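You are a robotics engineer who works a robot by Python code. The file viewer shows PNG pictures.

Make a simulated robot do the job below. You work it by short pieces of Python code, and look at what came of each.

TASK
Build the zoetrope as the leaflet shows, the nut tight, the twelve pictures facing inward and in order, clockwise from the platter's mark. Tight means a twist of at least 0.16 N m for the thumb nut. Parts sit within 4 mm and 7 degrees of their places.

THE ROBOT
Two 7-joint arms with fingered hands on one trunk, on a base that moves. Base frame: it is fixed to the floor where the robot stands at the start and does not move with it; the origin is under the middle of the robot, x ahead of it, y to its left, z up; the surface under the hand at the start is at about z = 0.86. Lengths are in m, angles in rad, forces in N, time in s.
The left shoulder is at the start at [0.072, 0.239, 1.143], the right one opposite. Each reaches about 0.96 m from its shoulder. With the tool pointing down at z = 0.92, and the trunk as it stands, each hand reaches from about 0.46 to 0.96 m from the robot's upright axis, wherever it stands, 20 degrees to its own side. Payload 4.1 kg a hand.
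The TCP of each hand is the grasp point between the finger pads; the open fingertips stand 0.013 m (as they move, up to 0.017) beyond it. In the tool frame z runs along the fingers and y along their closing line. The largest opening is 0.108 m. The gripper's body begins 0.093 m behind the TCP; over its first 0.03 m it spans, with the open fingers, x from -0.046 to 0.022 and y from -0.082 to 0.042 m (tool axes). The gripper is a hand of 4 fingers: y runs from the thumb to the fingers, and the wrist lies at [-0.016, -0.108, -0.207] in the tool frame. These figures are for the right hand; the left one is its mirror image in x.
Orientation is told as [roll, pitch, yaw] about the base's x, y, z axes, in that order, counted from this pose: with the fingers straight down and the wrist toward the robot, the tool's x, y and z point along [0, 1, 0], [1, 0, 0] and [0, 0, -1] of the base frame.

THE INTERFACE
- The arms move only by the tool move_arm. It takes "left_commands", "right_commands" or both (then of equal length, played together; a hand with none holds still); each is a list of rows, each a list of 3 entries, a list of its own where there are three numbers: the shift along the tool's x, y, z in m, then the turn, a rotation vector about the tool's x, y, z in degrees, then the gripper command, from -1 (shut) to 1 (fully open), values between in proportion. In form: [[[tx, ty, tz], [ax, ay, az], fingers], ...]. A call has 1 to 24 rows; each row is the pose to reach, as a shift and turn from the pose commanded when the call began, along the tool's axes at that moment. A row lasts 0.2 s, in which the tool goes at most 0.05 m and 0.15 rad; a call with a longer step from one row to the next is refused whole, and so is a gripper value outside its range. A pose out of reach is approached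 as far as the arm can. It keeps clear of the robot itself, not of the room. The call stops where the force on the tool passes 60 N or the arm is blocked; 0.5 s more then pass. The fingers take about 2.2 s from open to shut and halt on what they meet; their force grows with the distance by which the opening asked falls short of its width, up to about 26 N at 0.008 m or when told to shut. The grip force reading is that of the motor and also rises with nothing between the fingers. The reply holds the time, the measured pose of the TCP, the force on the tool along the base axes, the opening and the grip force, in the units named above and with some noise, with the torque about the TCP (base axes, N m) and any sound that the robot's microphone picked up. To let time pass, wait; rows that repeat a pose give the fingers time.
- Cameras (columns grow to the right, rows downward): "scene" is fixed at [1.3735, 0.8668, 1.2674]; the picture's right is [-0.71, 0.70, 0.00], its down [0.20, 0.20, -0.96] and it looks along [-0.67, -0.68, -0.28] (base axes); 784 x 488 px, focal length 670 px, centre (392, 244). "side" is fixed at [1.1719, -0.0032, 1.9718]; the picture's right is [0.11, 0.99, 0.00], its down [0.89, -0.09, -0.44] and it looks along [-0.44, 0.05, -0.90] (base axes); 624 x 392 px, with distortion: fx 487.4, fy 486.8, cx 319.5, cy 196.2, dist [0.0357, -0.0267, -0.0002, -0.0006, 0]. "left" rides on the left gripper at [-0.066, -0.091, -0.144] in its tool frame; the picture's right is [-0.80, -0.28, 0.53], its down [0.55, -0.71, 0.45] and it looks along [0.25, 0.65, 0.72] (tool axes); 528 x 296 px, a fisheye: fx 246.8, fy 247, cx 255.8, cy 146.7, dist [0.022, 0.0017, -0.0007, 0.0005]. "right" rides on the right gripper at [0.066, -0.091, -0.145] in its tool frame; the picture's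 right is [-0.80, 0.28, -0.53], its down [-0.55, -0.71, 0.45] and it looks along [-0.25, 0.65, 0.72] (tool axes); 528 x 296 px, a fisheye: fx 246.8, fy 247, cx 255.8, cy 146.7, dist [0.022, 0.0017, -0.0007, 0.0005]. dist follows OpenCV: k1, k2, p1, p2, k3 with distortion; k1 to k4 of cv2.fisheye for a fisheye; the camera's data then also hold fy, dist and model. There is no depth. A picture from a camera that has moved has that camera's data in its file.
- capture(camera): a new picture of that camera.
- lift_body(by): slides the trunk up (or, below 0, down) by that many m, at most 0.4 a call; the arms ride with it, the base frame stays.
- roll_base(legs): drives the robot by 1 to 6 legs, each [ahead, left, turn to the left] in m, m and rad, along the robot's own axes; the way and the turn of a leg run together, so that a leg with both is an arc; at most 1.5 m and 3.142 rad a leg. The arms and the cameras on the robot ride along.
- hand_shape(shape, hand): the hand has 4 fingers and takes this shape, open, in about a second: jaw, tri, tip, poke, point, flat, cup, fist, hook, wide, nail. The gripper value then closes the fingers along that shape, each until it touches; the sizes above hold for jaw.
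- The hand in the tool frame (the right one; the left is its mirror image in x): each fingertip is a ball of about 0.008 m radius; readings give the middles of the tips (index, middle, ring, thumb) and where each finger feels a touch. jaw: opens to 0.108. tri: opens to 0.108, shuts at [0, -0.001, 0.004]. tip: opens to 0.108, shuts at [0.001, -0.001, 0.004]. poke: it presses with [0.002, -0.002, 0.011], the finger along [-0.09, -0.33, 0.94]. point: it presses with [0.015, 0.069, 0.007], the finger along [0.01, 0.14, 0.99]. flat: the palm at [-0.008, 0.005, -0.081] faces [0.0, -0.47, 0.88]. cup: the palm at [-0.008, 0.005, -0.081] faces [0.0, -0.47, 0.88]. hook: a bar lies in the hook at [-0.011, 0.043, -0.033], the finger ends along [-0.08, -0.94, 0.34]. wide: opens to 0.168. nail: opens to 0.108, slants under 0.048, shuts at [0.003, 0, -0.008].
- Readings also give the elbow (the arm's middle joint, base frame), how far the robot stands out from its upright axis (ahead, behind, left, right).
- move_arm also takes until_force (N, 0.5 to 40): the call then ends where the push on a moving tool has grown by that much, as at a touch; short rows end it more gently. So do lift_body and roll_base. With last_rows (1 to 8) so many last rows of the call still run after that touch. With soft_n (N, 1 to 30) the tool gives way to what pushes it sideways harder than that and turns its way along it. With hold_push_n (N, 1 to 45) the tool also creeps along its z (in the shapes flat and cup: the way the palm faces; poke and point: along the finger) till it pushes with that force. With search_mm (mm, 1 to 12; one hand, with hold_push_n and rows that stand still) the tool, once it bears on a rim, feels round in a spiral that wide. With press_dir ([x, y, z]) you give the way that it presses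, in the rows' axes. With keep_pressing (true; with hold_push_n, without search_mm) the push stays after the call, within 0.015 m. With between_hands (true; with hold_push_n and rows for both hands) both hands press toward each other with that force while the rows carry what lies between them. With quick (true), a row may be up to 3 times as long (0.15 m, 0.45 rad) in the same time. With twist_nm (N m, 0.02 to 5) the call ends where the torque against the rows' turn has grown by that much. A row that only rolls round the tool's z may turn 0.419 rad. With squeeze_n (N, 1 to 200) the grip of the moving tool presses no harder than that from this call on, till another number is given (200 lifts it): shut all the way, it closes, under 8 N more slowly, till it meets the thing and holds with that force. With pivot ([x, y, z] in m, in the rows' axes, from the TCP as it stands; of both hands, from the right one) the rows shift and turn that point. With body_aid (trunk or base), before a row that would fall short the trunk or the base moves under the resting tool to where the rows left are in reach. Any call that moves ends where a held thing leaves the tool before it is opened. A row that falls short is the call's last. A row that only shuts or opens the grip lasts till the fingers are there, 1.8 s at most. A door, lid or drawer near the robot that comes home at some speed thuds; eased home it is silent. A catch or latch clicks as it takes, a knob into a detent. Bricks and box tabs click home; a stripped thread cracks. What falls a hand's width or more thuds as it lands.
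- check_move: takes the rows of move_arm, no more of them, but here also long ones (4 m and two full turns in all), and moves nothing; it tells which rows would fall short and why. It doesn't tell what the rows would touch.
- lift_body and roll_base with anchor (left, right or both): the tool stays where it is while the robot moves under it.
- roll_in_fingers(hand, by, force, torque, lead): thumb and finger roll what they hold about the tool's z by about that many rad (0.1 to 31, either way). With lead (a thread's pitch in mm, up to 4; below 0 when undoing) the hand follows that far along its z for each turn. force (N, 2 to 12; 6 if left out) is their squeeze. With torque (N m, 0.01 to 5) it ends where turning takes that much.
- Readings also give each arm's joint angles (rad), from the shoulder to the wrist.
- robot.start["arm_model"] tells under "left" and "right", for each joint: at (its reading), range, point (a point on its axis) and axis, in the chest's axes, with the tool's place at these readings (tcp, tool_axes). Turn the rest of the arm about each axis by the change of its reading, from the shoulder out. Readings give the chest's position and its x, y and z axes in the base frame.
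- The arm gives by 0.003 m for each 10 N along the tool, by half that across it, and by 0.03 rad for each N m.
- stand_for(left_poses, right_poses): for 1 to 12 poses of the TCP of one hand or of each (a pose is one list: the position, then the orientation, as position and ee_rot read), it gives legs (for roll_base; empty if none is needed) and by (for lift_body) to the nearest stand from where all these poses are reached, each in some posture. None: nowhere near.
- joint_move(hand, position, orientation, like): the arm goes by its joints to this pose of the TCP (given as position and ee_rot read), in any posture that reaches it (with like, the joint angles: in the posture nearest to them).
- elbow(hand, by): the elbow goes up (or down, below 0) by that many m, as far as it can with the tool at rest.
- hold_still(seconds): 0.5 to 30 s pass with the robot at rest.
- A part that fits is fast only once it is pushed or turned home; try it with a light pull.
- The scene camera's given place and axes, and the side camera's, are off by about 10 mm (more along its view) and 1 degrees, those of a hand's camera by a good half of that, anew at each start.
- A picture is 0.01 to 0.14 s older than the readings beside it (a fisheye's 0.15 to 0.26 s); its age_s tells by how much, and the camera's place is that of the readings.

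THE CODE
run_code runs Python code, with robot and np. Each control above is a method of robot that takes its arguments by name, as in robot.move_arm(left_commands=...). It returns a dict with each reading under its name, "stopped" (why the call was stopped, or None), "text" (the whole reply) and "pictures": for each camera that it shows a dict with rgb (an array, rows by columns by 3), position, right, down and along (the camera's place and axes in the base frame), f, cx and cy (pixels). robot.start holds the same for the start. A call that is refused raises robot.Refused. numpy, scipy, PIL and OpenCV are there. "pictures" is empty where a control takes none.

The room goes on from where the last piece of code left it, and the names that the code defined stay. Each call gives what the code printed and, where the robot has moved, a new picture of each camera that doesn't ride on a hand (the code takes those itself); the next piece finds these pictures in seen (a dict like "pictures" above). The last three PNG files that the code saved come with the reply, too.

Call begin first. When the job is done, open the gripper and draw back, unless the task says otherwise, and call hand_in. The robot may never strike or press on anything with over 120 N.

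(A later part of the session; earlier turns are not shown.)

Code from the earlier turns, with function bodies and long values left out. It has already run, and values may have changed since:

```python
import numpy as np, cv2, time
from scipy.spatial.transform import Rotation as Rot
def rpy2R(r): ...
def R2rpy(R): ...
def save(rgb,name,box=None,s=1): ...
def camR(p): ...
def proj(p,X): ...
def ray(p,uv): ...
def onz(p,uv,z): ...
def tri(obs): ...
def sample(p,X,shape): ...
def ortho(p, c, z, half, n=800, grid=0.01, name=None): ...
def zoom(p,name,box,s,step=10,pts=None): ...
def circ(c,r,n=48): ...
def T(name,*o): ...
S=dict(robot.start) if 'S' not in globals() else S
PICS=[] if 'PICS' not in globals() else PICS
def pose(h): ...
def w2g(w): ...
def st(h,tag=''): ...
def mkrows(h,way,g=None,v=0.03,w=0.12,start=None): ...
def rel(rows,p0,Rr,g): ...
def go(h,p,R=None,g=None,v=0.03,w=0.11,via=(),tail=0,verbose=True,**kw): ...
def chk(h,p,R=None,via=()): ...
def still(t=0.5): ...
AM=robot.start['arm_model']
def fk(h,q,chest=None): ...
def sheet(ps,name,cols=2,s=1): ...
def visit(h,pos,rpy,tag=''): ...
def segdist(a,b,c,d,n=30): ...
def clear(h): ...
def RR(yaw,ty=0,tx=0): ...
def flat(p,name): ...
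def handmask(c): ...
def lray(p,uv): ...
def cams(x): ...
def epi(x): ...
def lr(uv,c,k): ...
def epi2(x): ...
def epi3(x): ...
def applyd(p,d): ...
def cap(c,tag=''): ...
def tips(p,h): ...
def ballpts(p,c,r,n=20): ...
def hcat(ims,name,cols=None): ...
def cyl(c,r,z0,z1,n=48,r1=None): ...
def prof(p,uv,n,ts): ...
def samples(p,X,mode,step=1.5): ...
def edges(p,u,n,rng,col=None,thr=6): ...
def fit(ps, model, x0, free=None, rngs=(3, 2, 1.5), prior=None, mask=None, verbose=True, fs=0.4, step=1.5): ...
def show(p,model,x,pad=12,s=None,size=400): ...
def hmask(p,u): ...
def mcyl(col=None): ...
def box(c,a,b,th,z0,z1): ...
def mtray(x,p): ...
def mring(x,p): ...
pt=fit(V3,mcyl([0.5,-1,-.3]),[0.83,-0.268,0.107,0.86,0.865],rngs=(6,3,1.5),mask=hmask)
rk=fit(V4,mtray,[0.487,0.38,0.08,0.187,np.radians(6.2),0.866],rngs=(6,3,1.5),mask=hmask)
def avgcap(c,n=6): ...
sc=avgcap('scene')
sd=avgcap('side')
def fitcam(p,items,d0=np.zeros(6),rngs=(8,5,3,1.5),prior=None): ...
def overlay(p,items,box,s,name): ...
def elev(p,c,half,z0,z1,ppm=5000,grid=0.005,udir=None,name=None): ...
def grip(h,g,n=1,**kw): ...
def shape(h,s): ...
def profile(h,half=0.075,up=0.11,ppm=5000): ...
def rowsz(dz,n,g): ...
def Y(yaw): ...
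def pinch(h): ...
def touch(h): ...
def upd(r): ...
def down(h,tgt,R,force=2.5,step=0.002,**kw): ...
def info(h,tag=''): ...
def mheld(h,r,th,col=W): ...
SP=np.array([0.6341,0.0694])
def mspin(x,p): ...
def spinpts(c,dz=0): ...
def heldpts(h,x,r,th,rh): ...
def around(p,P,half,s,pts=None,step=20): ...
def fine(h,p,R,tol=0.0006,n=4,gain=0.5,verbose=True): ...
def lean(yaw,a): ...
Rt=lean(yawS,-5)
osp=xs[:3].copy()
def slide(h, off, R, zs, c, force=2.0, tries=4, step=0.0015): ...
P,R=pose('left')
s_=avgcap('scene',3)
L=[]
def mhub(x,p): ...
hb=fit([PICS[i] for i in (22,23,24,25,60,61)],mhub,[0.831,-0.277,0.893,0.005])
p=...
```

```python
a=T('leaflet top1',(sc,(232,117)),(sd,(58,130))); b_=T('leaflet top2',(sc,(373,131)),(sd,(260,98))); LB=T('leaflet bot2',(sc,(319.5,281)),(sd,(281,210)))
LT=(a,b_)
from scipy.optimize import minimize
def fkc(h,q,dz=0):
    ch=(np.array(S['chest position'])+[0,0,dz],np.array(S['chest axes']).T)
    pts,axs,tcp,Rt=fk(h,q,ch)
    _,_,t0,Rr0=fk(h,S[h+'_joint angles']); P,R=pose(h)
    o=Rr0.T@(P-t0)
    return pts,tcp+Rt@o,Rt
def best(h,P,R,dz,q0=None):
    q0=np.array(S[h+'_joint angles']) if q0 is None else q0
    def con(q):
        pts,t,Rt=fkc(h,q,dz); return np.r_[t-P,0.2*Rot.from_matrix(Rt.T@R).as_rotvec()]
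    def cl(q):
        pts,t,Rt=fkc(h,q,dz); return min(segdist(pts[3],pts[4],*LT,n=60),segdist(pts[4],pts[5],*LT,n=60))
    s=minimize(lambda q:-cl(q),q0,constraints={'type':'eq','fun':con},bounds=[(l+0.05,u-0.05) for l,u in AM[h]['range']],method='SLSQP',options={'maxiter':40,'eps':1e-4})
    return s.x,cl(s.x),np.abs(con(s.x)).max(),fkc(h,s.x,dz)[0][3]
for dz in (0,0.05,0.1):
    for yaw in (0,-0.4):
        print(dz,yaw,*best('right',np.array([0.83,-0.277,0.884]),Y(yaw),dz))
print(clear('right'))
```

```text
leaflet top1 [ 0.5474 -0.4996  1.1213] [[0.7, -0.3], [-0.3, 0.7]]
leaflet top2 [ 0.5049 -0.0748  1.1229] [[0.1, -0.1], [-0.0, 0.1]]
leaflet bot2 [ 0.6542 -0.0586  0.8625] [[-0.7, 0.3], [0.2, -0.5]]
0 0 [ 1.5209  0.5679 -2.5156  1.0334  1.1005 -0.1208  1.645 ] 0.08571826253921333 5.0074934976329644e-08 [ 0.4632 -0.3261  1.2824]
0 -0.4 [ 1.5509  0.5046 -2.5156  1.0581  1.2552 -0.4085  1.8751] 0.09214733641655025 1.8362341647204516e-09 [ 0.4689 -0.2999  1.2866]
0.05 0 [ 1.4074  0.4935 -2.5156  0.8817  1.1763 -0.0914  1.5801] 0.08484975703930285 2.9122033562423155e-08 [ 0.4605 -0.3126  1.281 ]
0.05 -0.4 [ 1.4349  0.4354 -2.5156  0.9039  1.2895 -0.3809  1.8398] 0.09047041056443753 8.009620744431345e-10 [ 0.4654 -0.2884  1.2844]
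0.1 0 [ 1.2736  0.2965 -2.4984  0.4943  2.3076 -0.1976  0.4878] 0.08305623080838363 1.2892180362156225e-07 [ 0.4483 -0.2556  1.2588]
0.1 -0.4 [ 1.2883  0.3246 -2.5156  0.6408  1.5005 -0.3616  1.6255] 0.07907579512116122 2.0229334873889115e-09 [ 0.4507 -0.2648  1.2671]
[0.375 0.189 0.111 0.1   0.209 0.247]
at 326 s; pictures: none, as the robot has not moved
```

```python
def armsegs(h,q=None):
    pts,axs,tcp,Rt=fk(h,S[h+'_joint angles'] if q is None else q)
    s=(pts[5]-pts[4])@axs[4]; w=pts[4]+s*axs[4]
    e=pts[4]+((pts[3]-pts[4])@axs[4])*axs[4]
    return [(pts[1],pts[3]),(pts[3],e),(e,w),(w,pts[5]),(pts[5],pts[6])]
def clear(h): return np.round([segdist(a,b,*LT,n=60) for a,b in armsegs(h)],3)
print(clear('right'))
go('right',[hb[0],hb[1],0.93],Y(-0.35),v=0.012); 
r=upd(robot.elbow(hand='right',by=0.08)); print(S['right_elbow'],S['right_joint angles'],clear('right'))
p=visit('left',[0.60,0.22,1.08],R2rpy(Rot.from_euler('x',-0.6).as_matrix()@Y(-1.2)))
pts=np.concatenate([a+(b-a)*np.linspace(0,1,12)[:,None] for a,b in armsegs('right')+[LT]])
zoom(p,'a.png',(200,0,528,200),4,20,pts)
s_=avgcap('scene',2); zoom(s_,'b.png',(100,0,420,280),3,20,pts)
```

```text
[0.189 0.189 0.085 0.168 0.209]
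 right t 327.7 p [0.8292, -0.2772, 0.9312] rot [-0.003, 0.004, -0.347] F [0.3, 0.0, 1.0] T [-0.01, 0.02, 0.01] w 0.0501 gf 0.1 stop: None
[0.4588, -0.3516, 1.2905] [1.477, 0.66, -2.084, 1.114, 1.15, -0.641, 1.571] [0.184 0.184 0.089 0.172 0.216]
64 [0.6013, 0.2204, 1.0806] [-0.242, -0.549, -1.125] elbow [0.2755, 0.5539, 1.1813] [0.677, 1.115, -0.534, 1.737, 2.231, -0.92, -0.771]
at 332 s; pictures: scene, side, a.png, b.png
```

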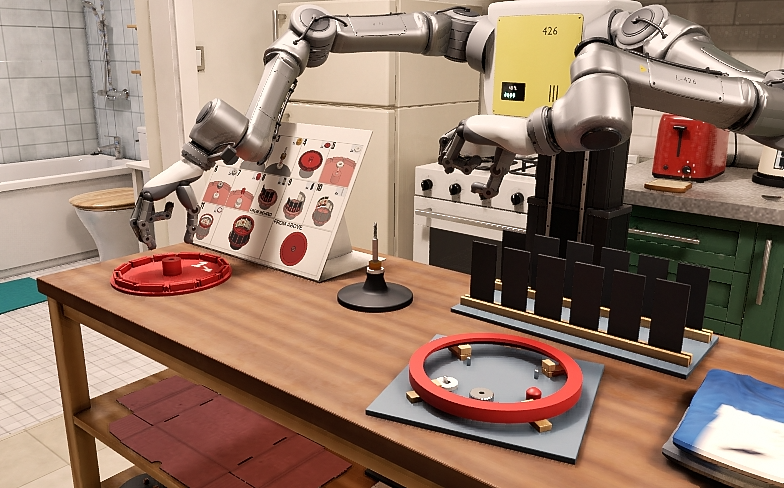

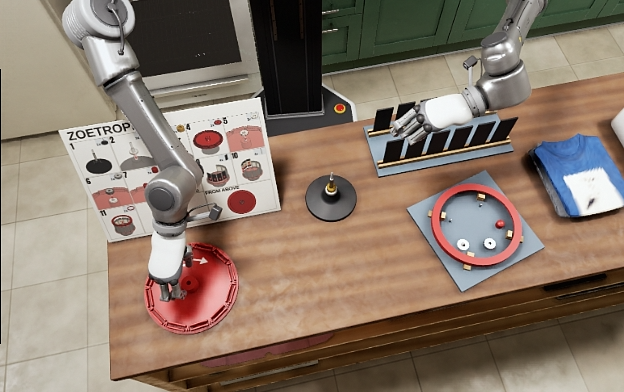

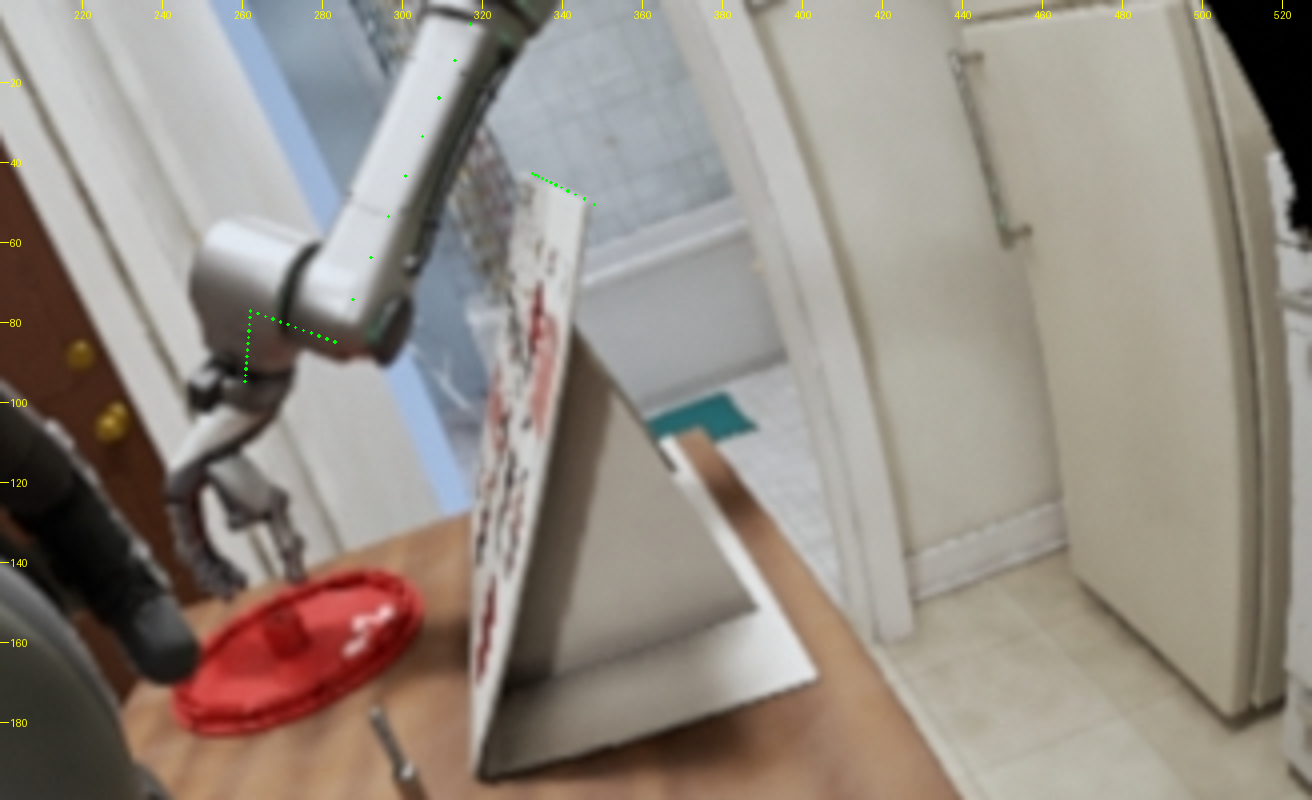

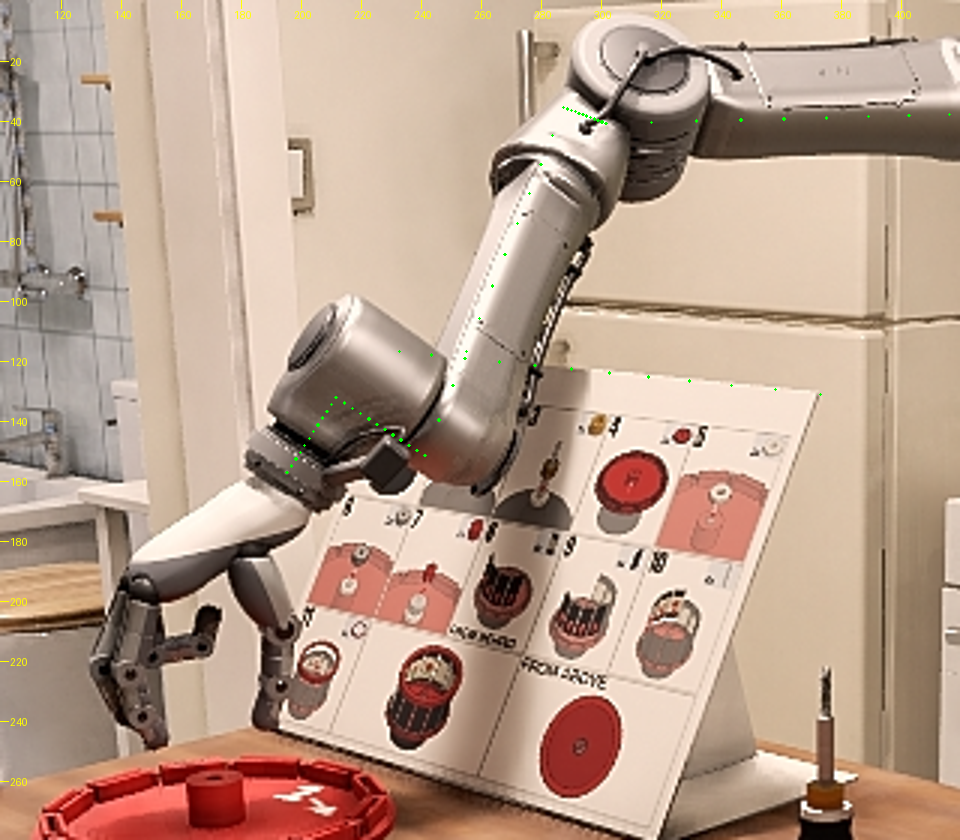

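```python
FKO=np.array([-0.018,0,0.010])
def fk2(h,q,d=np.zeros(3)):
    pts,axs,tcp,Rt=fk(h,q); _,_,t0,_=fk(h,S[h+'_joint angles']); o=pose(h)[0]-t0
    return pts+o+d,axs,tcp+o+d,Rt
def armsegs(h,q=None,d=np.zeros(3)):
    pts,axs,tcp,Rt=fk2(h,S[h+'_joint angles'] if q is None else q,d)
    s=(pts[5]-pts[4])@axs[4]; w=pts[4]+s*axs[4]
    e=pts[4]+((pts[3]-pts[4])@axs[4])*axs[4]
    return [(pts[1],pts[3]),(pts[3],e),(e,w),(w,pts[5]),(pts[5],pts[6])]
print(pose('right')[0]-fk('right',S['right_joint angles'])[2],pose('left')[0]-fk('left',S['left_joint angles'])[2],clear('right'))
def best(h,P,R,d,q0):
    def con(q):
        pts,axs,t,Rt=fk2(h,q,d); return np.r_[t-P,0.2*Rot.from_matrix(Rt.T@R).as_rotvec()]
    def cl(q): return segdist(*armsegs(h,q,d)[2],*LT,n=80)
    s=minimize(lambda q:-cl(q),q0,constraints={'type':'eq','fun':con},bounds=[(l+0.15,u-0.15) for l,u in AM[h]['range']],method='SLSQP',options={'maxiter':40,'eps':1e-4})
    return np.round(s.x,2),round(cl(s.x),3),'%.0e'%np.abs(con(s.x)).max(),fk2(h,s.x,d)[0][3]
q=np.array(S['right_joint angles']); qf=q.copy(); qf[4]-=np.pi; qf[5]*=-1; qf[6]-=np.pi
for d in ([0,0,0],[0.06,0,0]):
  for yaw in (-0.8,-0.35,0.3,0.7):
    for nm,q0 in (('same',q),('flip',qf)):
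        print(d,yaw,nm,*best('right',np.array([0.83,-0.277,0.884]),Y(yaw),np.array(d),q0))
```

```text
[-0.0133  0.003   0.0184] [-0.0147  0.0028  0.0125] [0.206 0.206 0.092 0.156 0.203]
[0, 0, 0] -0.8 same [ 1.5   0.39 -2.42  0.88  1.53 -0.73  1.91] 0.084 5e-09 [ 0.4581 -0.2611  1.2771]
[0, 0, 0] -0.8 flip [ 1.42  0.37 -2.42  0.36 -1.15  0.79 -1.88] 0.109 3e-09 [ 0.4532 -0.2613  1.2457]
[0, 0, 0] -0.35 same [ 1.51  0.53 -2.42  1.04  1.2  -0.43  1.8 ] 0.074 9e-09 [ 0.4528 -0.3109  1.2961]
[0, 0, 0] -0.35 flip [ 1.46  0.51 -2.42  0.59 -1.06  0.45 -2.31] 0.116 4e-09 [ 0.4519 -0.3067  1.277 ]
[0, 0, 0] 0.3 same [ 1.49  0.5  -2.35  0.76  2.71 -0.26 -0.28] 0.11 5e-10 [ 0.4543 -0.2993  1.2873]
[0, 0, 0] 0.3 flip [ 1.22  0.81 -1.62  0.81 -1.57  0.43 -2.85] 0.066 4e-02 [ 0.4049 -0.4212  1.2481]
[0, 0, 0] 0.7 same [ 1.23  0.49 -2.42  0.25  0.35  0.78  1.78] 0.034 5e-03 [ 0.4258 -0.3294  1.1884]
[0, 0, 0] 0.7 flip [ 1.26  0.84 -1.69  0.9  -1.57  0.35 -2.85] 0.071 1e-01 [ 0.4031 -0.4289  1.2626]
[0.06, 0, 0] -0.8 same [ 1.59  0.55 -2.42  1.29  1.21 -0.77  2.27] 0.116 2e-09 [ 0.5145 -0.3065  1.3291]
[0.06, 0, 0] -0.8 flip [ 1.58  0.5  -2.42  0.86 -1.47  0.73 -1.46] 0.174 3e-10 [ 0.5174 -0.2902  1.321 ]
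[0.06, 0, 0] -0.35 same [ 1.56  0.67 -2.42  1.36  0.81 -0.52  2.15] 0.098 1e-10 [ 0.5015 -0.3551  1.3323]
[0.06, 0, 0] -0.35 flip [ 1.59  0.6  -2.42  0.97 -1.57  0.42 -1.76] 0.17 5e-09 [ 0.5102 -0.3249  1.336 ]
[0.06, 0, 0] 0.3 same [ 1.39  0.8  -2.2   1.   -0.5   0.16  2.66] 0.098 2e-08 [ 0.4767 -0.4106  1.2909]
[0.06, 0, 0] 0.3 flip [ 1.3   0.89 -1.81  1.02 -1.57  0.24 -2.85] 0.103 3e-02 [ 0.4579 -0.4413  1.2812]
[0.06, 0, 0] 0.7 same [ 1.44  0.74 -2.42  1.04  0.6   0.35  1.4 ] 0.094 6e-10 [ 0.487  -0.3903  1.2967]
[0.06, 0, 0] 0.7 flip [ 1.61  0.67 -2.42  0.98 -2.71 -0.28 -1.48] 0.177 3e-02 [ 0.5028 -0.3486  1.3492]
at 332 s; pictures: none, as the robot has not moved
```

```python
go('right',[0.80,-0.277,1.28],Y(-0.35),via=[([0.83,-0.277,1.05],Y(-0.35))]); q=np.array(S['right_joint angles']); print(q,clear('right'))
qf=q.copy(); qf[4]-=np.pi; qf[5]*=-1; qf[6]-=np.pi
r=upd(robot.joint_move(hand='right',position=[0.80,-0.277,1.28],orientation=[0,0,-0.5],like=qf.tolist())); st('right'); print(S['right_joint angles'],S['right_elbow'],clear('right'))
print(chk('right',[0.83,-0.277,0.884],Y(-0.5))[:250])
for z in (1.15,1.05,0.99):
    go('right',[0.83,-0.277,z],Y(-0.5),verbose=False); print(z,S['right_joint angles'],S['right_elbow'],clear('right'))
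    if clear('right').min()<0.11: break
```

```text
right t 335.4 p [0.803, -0.2791, 1.2813] rot [0.002, 0.006, -0.351] F [0.7, -0.1, -0.3] T [-0.04, 0.01, 0.0] w 0.0501 gf 0.1 stop: None
[ 1.981  0.906 -1.946  1.299  1.595 -1.049  1.159] [0.409 0.414 0.358 0.363 0.383]
 right t 339.6 p [0.7995, -0.2778, 1.2806] rot [0.002, 0.0, -0.5] F [0.3, 0.4, -0.3] T [-0.01, 0.0, 0.0] w 0.0502 gf 0.0 stop: None
[1.834, 0.873, -1.609, 0.855, -1.662, 1.285, -2.264] [0.417, -0.3772, 1.4465] [0.368 0.369 0.369 0.408 0.382]
every row is in reach
right fingertips at the last pose, as now bent (base frame): [[0.863, -0.284, 0.879], [0.853, -0.301, 0.879], [0.811, -0.297, 0.943], [0.8, -0.264, 0.88]]
1.15 [1.656, 0.782, -1.627, 0.794, -1.721, 1.11, -2.201] [0.4437, -0.3677, 1.376] [0.294 0.294 0.279 0.316 0.304]
1.05 [1.534, 0.738, -1.653, 0.799, -1.787, 0.99, -2.11] [0.4517, -0.3683, 1.33] [0.244 0.244 0.212 0.25  0.249]
0.99 [1.459, 0.688, -1.669, 0.756, -1.824, 0.923, -2.072] [0.455, -0.356, 1.2962] [0.211 0.211 0.17  0.222 0.222]
at 345 s; pictures: scene, side
```

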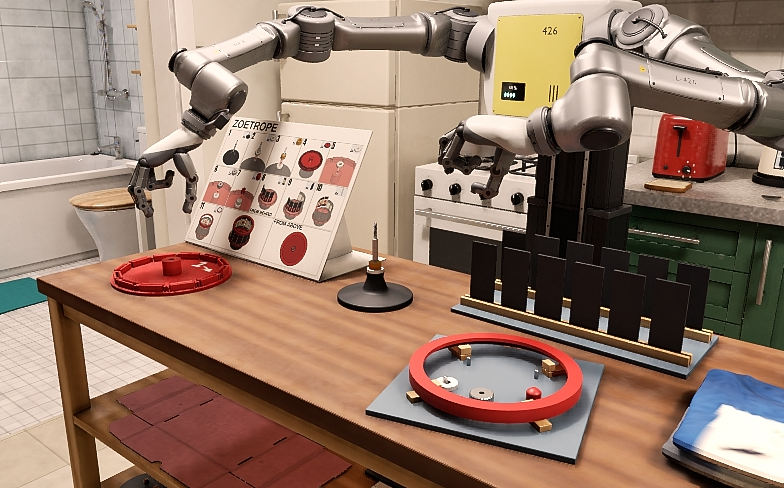

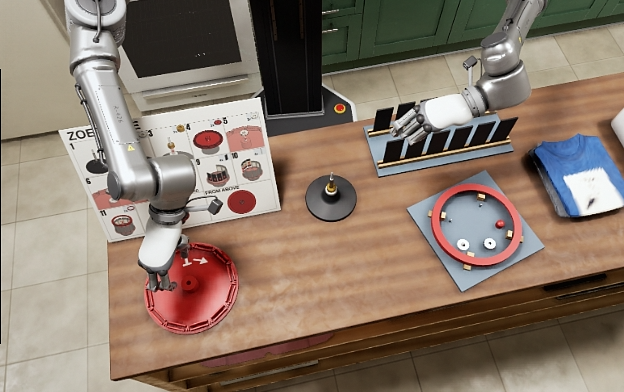

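```python
r=upd(robot.elbow(hand='right',by=0.04)); print(S['right_joint angles'],S['right_elbow'],clear('right'))
go('right',[0.83,-0.277,0.92],Y(-0.5),v=0.012); print(S['right_joint angles'],S['right_elbow'],clear('right'))
still(); p=cap('right'); h2=fit([p],mhub,hb,free=[0,1]); print(S['right_fingertips'])
pl_=cap('left')
pts=np.concatenate([a+(b-a)*np.linspace(0,1,12)[:,None] for a,b in armsegs('right')+[LT]])
hcat([zoom(pl_,None,(200,0,400,200),4,20,pts),around(p,pose('right')[0],100,4,circ([h2[0],h2[1],h2[2]],0.016))],'a.png')
```

```text
[1.583, 0.656, -2.037, 0.759, -1.522, 0.784, -2.053] [0.4583, -0.339, 1.3247] [0.235 0.235 0.191 0.221 0.221]
 right t 347.5 p [0.8292, -0.2758, 0.9199] rot [-0.001, -0.004, -0.498] F [-1.1, -0.2, 0.8] T [-0.03, 0.02, 0.02] w 0.0502 gf 0.0 stop: None
[1.464, 0.574, -2.026, 0.637, -1.543, 0.719, -2.054] [0.4669, -0.3234, 1.2722] [0.183 0.183 0.136 0.207 0.207]
fit [ 0.8305 -0.2764  0.8952  0.0047] n 22 med 0.34
[[0.01, 0.0318, 0.0047], [-0.0098, 0.0313, 0.0046], [-0.0275, -0.0071, -0.0599], [-0.0033, -0.0327, 0.0032]]
at 348 s; pictures: scene, side, a.png
```

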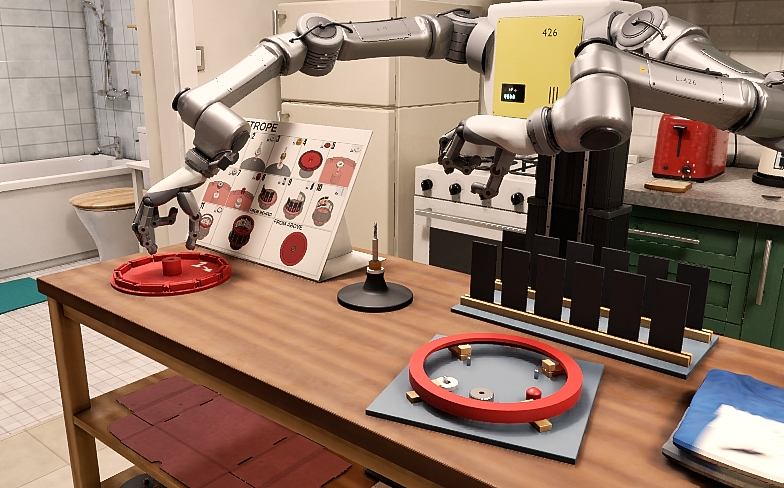

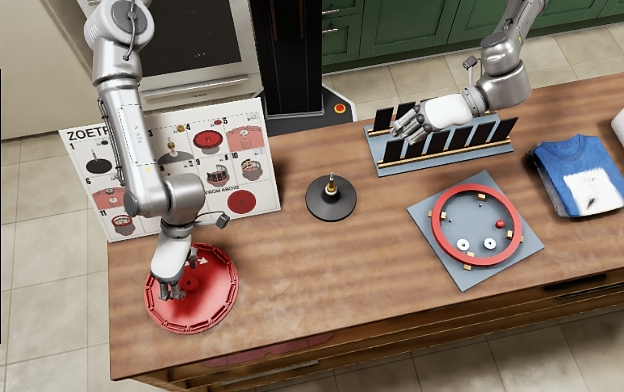

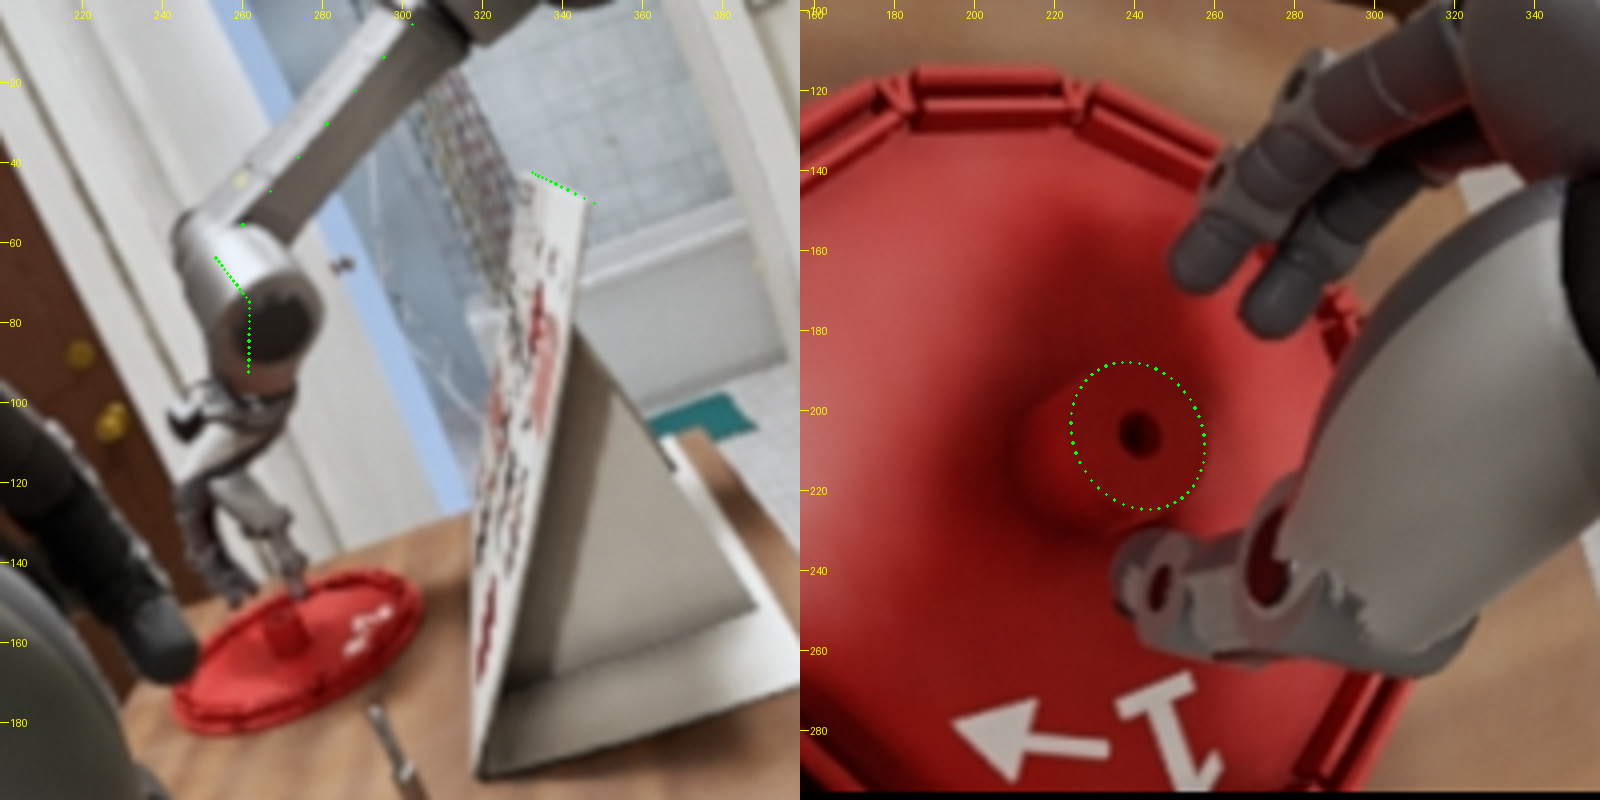

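```python
Rp=Y(-0.5); op=np.array([-0.0005,0.0008,0])
r=down('right',np.r_[h2[:2],0.8835]-Rp@op,Rp,3.0,0.002); print(clear('right'))
fine('right',np.r_[h2[:2],0.8835]-Rp@op,Rp)
if clear('right').min()>0.08:
    grip('right',-1,3,squeeze_n=16); still(0.6); info('right','shut'); print(S['right_mean force'])
    P,R=pose('right'); go('right',P+[0,0,0.015],R,v=0.003); still(0.6); info('right'); print(S['right_mean force'])
p=cap('right'); s_=avgcap('scene',3); P,R=pose('right')
hcat([around(p,P,100,4),around(s_,P,80,5)],'a.png')
```

```text
down right t 352.3 p [0.8293, -0.2762, 0.8842] rot [-0.002, -0.004, -0.499] F [-0.5, 0.4, -0.1] T [0.04, 0.0, 0.04] w 0.0502 gf 0.1 stop: None
   touch None tips [[0.01, 0.0318, 0.0047], [-0.0098, 0.0313, 0.0046], [-0.0275, -0.0071, -0.0599], [-0.0033, -0.0327, 0.0032]]
[0.155 0.155 0.105 0.209 0.209]
fine right [-0.3  0.   0. ] rot 0.004 n 3 t 354.9
shut right t 357.8 p [0.8298, -0.2759, 0.8838] rot [0.001, -0.006, -0.502] F [0.2, -0.7, 0.4] T [-0.04, 0.01, 0.01] w 0.0246 gf 10.9 stop: None
   touch [[0.008, 0.0153, 0.005], [-0.0071, 0.0141, 0.0036], None, [0.0009, -0.0161, 0.0028]] tips [[0.0104, 0.0196, 0.0053], [-0.009, 0.0189, 0.0042], [-0.0008, -0.0227, 0.0033]]
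[-0.18, -0.86, 0.63]
 right t 359.3 p [0.8293, -0.2759, 0.8985] rot [-0.003, -0.005, -0.502] F [-0.1, -0.4, -1.0] T [-0.01, 0.0, 0.02] w 0.0243 gf 16.1 stop: None
 right t 359.9 p [0.8294, -0.2761, 0.8983] rot [-0.001, -0.005, -0.502] F [-0.3, -0.7, -2.4] T [0.03, 0.0, 0.01] w 0.0243 gf 16.0 stop: None
   touch [[0.0076, 0.015, 0.0037], [-0.0063, 0.0144, 0.0043], None, [0.0008, -0.016, 0.0031]] tips [[0.0098, 0.0194, 0.0039], [-0.0089, 0.0183, 0.0041], [-0.0011, -0.0213, 0.0031]]
[0.12, 0.32, -1.89]
at 360 s; pictures: scene, side, a.png
```

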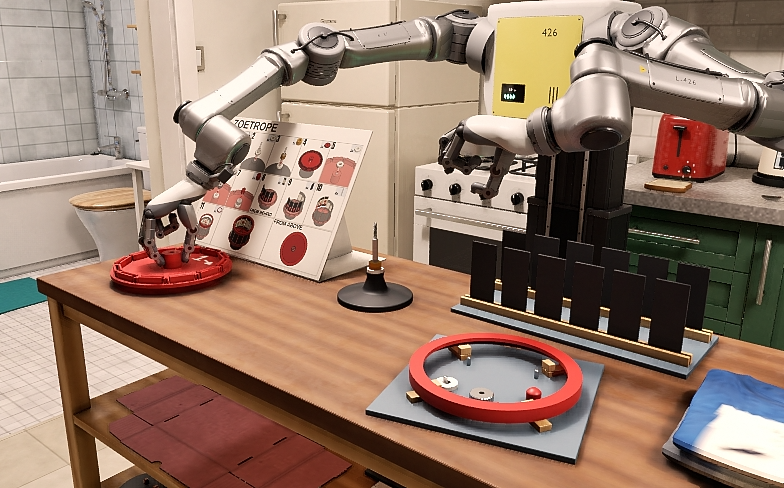

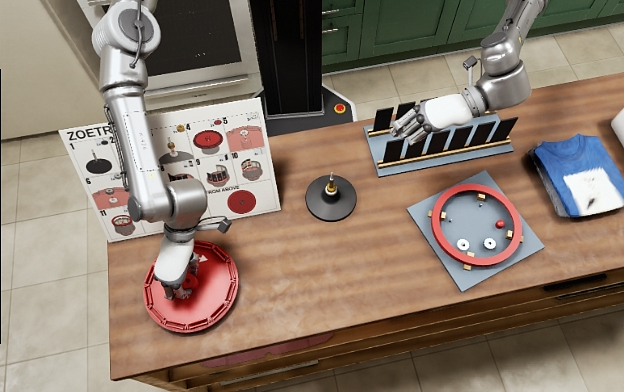

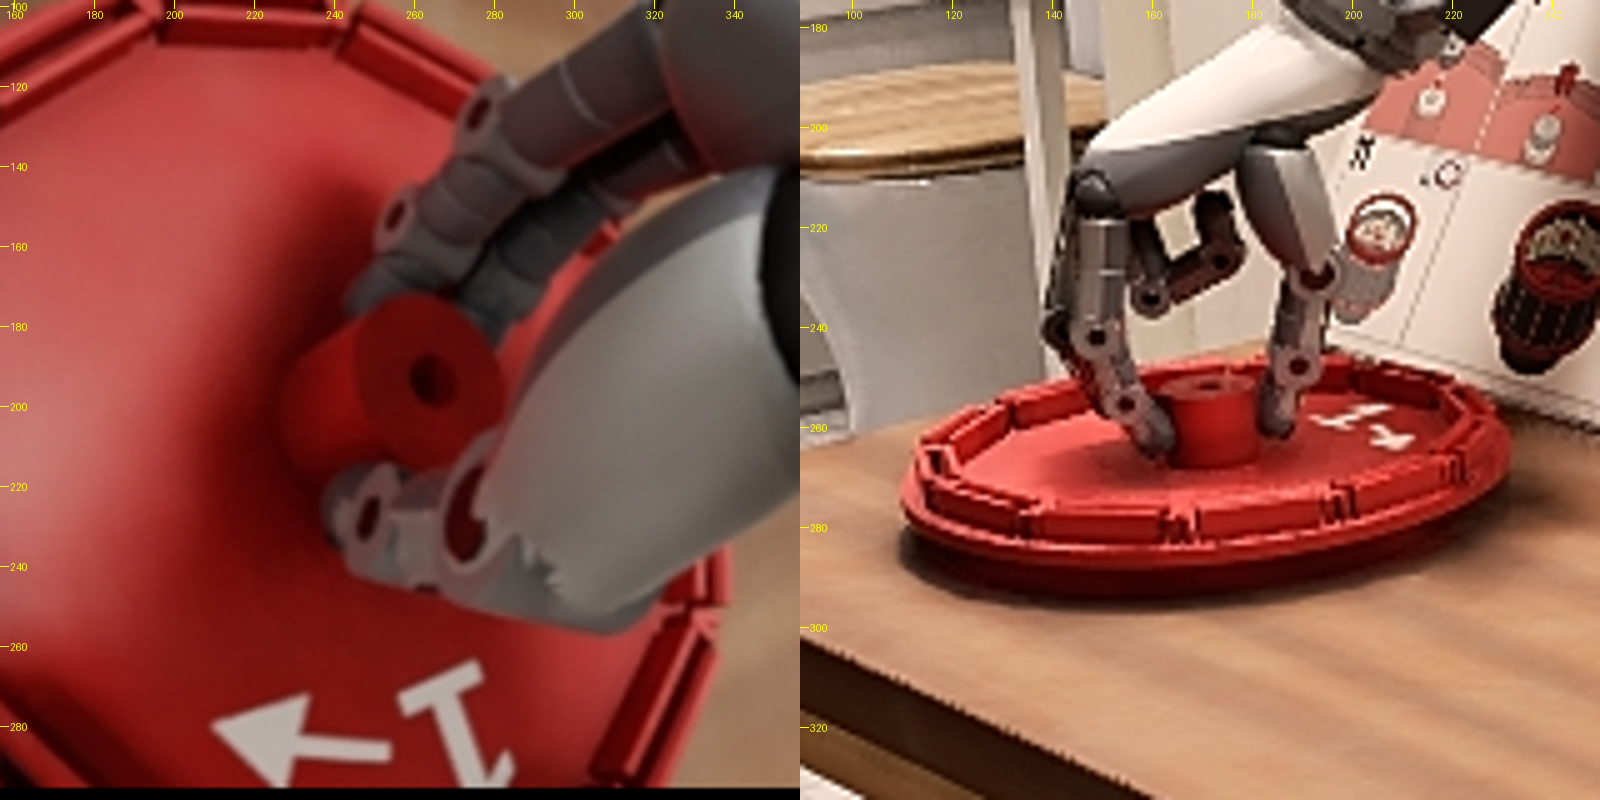

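```python
go('left',[0.70,0.45,1.10],Y(-0.3))
go('right',[0.83,-0.277,1.05],Rp,v=0.015,verbose=False); print(clear('right'))
go('right',[0.78,0.02,1.06],Rp,v=0.02,verbose=False); print(clear('right'),S['right_joint angles'])
go('right',[SP[0],SP[1],1.05],Rp,v=0.015); print(clear('right'),S['right_joint angles'],S['right_elbow'])
fine('right',np.array([SP[0],SP[1],1.028]),Rp); print(clear('right')); info('right')
still(); s_=avgcap('scene',3); d_=avgcap('side',3); p=cap('right')
# platter model: x,y,z(bottom),tilt x,tilt y,yaw
def platpts(x,X):
    return X@(Rot.from_rotvec([x[3],x[4],0]).as_matrix()@Rot.from_euler('z',x[5]).as_matrix()).T+x[:3]
def mplat(x,p):
    near=lambda P,u:((P[:,:2]-x[:2])@((p['position'][:2]-x[:2])/np.linalg.norm(p['position'][:2]-x[:2])))>-0.02
    return [(platpts(x,cyl([0,0],x[6],0,0.004,96)),'hull',[0.5,-1,-.3],near)]
x_t=fit([sc,sd],mplat,[0.8305,-0.2767,0.861,0,0,0,0.108],free=[0,1,2,3,4,6])
P,R=pose('right')
xp=fit([s_,d_],mplat,[P[0],P[1],P[2]-0.0235,0,0,0,x_t[6]],free=[0,1,2,3,4],rngs=(4,2,1.5))
hcat([show(s_,mplat,xp,size=800),show(d_,mplat,xp,size=800)],'a.png')
```

```text
left t 362.6 p [0.6995, 0.4504, 1.0978] rot [-0.001, -0.001, -0.303] F [-0.7, 0.6, -0.2] T [-0.01, -0.01, 0.02] w 0.0342 gf 0.0 stop: None
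[0.267 0.267 0.23  0.25  0.249]
[0.26  0.26  0.244 0.264 0.256] [1.796, 0.232, -1.977, 0.689, -1.515, 1.11, -1.752]
 right t 372.6 p [0.6343, 0.0706, 1.052] rot [-0.002, 0.002, -0.501] F [-0.2, -0.6, -2.3] T [-0.04, 0.0, 0.0] w 0.0235 gf 16.3 stop: None
[0.335 0.336 0.251 0.231 0.2  ] [1.988, 0.262, -2.012, 1.265, -1.569, 1.154, -1.237] [0.4464, -0.1503, 1.4354]
fine right [-0.9 -1.  -0.6] rot 0.007 n 3 t 377.9
[0.319 0.32  0.232 0.216 0.188]
 right t 377.9 p [0.6332, 0.0684, 1.0274] rot [-0.006, -0.003, -0.502] F [0.0, 0.8, -2.8] T [0.01, 0.0, 0.0] w 0.0235 gf 15.7 stop: None
   touch [[0.0076, 0.015, 0.0037], [-0.0073, 0.0127, 0.0044], None, [0.0011, -0.0159, 0.0031]] tips [[0.0098, 0.0194, 0.0039], [-0.0089, 0.0183, 0.0041], [-0.0013, -0.0223, 0.0028]]
fit [ 0.8301 -0.2747  0.8591  0.0041  0.0045  0.      0.1074] n 200 med 0.19
fit [0.6288 0.067  1.001  0.0005 0.009  0.     0.1074] n 185 med 0.16
at 378 s; pictures: scene, side, a.png
```

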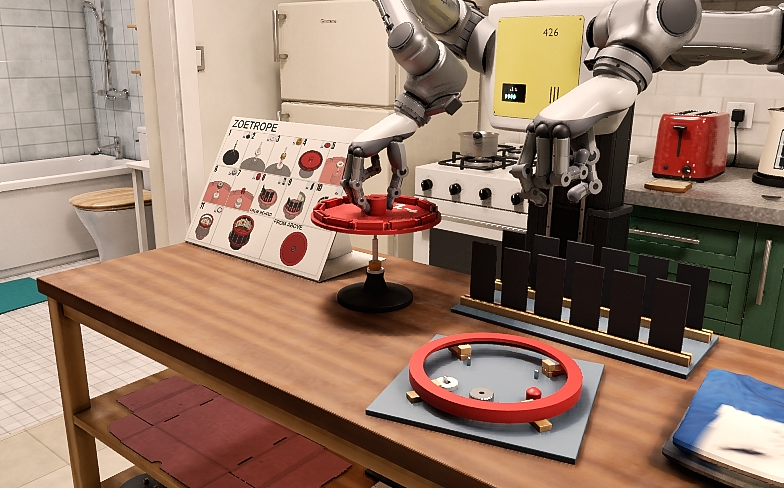

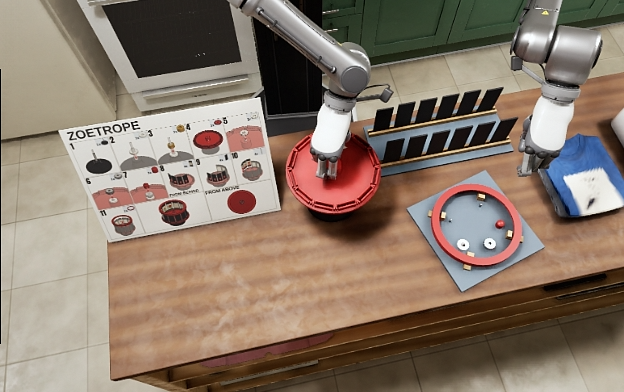

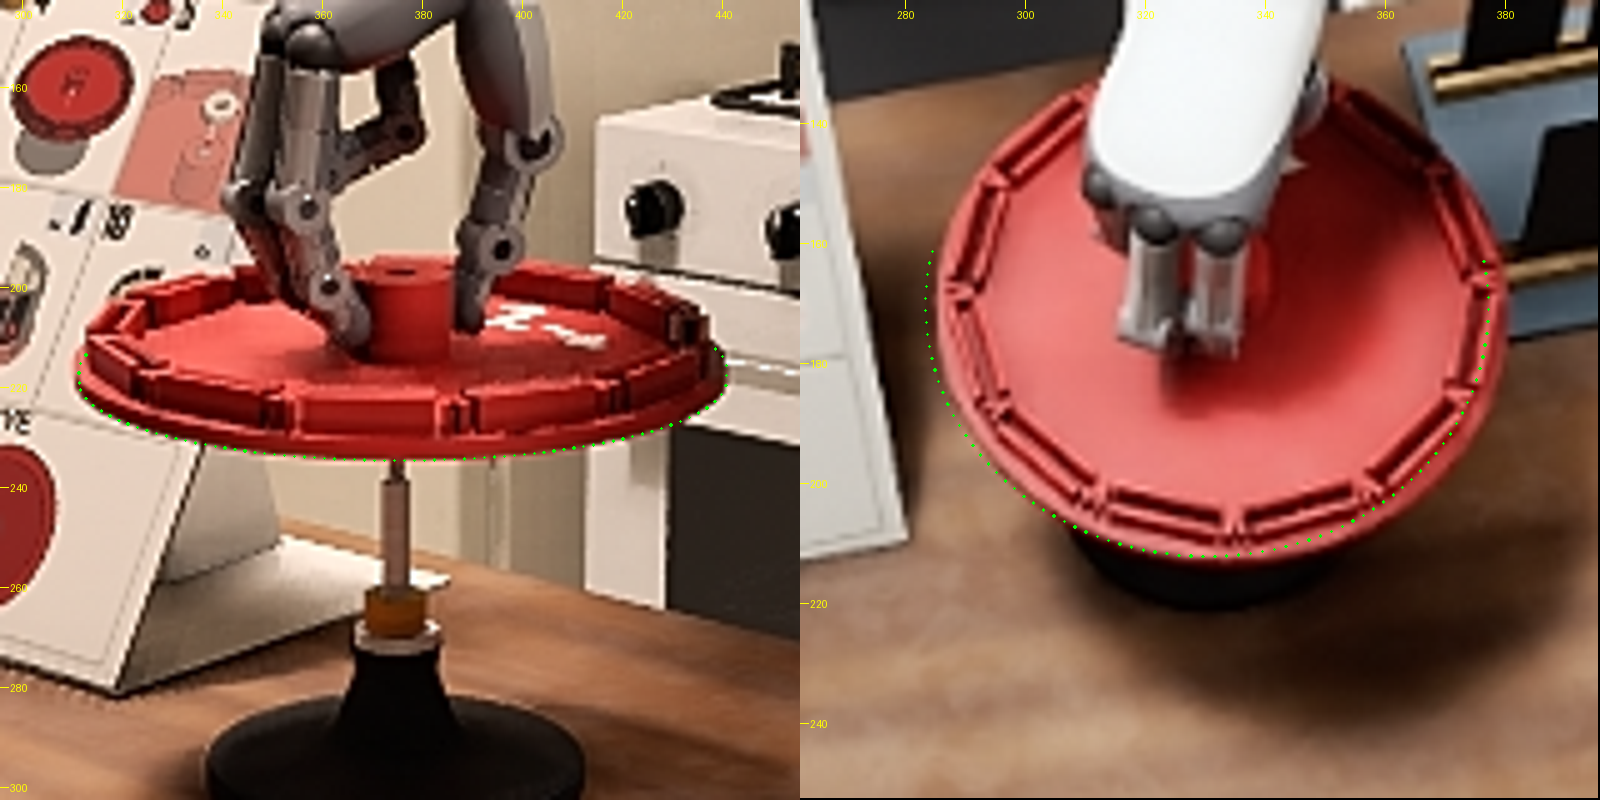

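```python
RG=[1,-1,0]
def mplat(x,p):
    near=lambda P,u:((P[:,:2]-x[:2])@((p['position'][:2]-x[:2])/np.linalg.norm(p['position'][:2]-x[:2])))>(-0.01 if p['cam']=='scene' else -0.05)
    return [(platpts(x,cyl([0,0],x[6],0,0.004,96)),'hull',RG,near)]
x_t=fit([sc,sd],mplat,[0.8305,-0.2767,0.861,0,0,0,0.108],free=[0,1,2,3,4,6])
x_h=fit([PICS[i] for i in (22,23,24,25,60,61,62,63)],mplat,[0.8305,-0.2767,0.861,0,0,0,0.108],free=[0,1,2,6],mask=hmask)
xp=fit([s_,d_],mplat,[P[0],P[1],P[2]-0.0235,0,0,0,x_t[6]],free=[0,1,2,3,4],rngs=(4,2,1.5))
bb=fit([sc,sd],mspin,[SP[0],SP[1],0])
print(P,R.T@(xp[:3]-P))
hcat([show(s_,mplat,xp,size=800),show(d_,mplat,xp,size=800)],'a.png')
```

```text
fit [ 0.8318 -0.2782  0.8643 -0.0231 -0.0101  0.      0.1083] n 220 med 0.19
fit [ 0.8306 -0.2768  0.8629  0.      0.      0.      0.108 ] n 1348 med 0.21
fit [ 0.6338  0.0721  1.0056 -0.0177  0.0207  0.      0.1083] n 226 med 0.12
fit [ 0.6334  0.0686 -0.0007] n 212 med 0.21
[0.6332 0.0683 1.0274] [ 0.0037 -0.0014  0.0218]
at 378 s; pictures: a.png
```

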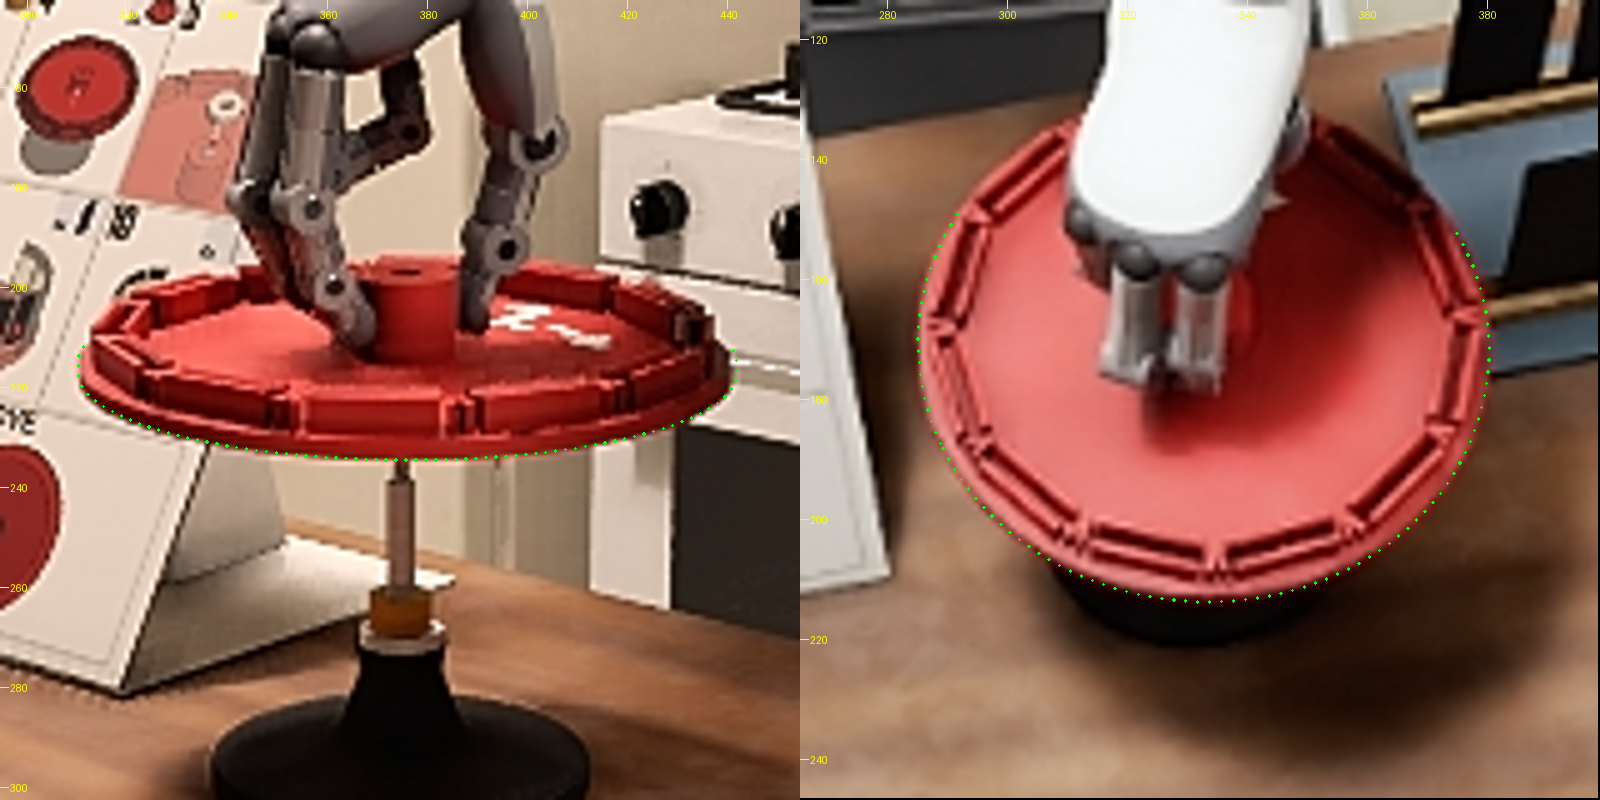

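```python
h3=fit([p],mhub,[P[0],P[1],P[2]+0.0114,0.0047],free=[0,1]); print('hub in tool',R.T@(h3[:3]-P))
def mplat2(x,p): return [(platpts(x,cyl([0,0],x[6],0,0.004,96)),'hull',RG,lambda P,u:((P[:,:2]-x[:2])@((p['position'][:2]-x[:2])/np.linalg.norm(p['position'][:2]-x[:2])))>0.0)]
xq=fit([p],mplat2,[P[0],P[1],P[2]-0.021,0,0,0,0.108],free=[0,1],mask=hmask)
pts=np.concatenate([circ([0.7483,0.4087,0.8911],0.1061,60),box(rk[:2]-[0,0.0],rk[2],rk[3],rk[4],0.867,0.867)[:40],platpts(xq,circ([0,0,0.004],0.108,96))])
zoom(p,'a.png',(0,0,400,296),4,20,pts)
```

```text
fit [0.6329 0.0716 1.0388 0.0047] n 25 med 0.47
hub in tool [ 0.0027 -0.0018 -0.0114]
fit [0.6324 0.0707 1.0064 0.     0.     0.     0.108 ] n 149 med 0.16
at 378 s; pictures: a.png
```

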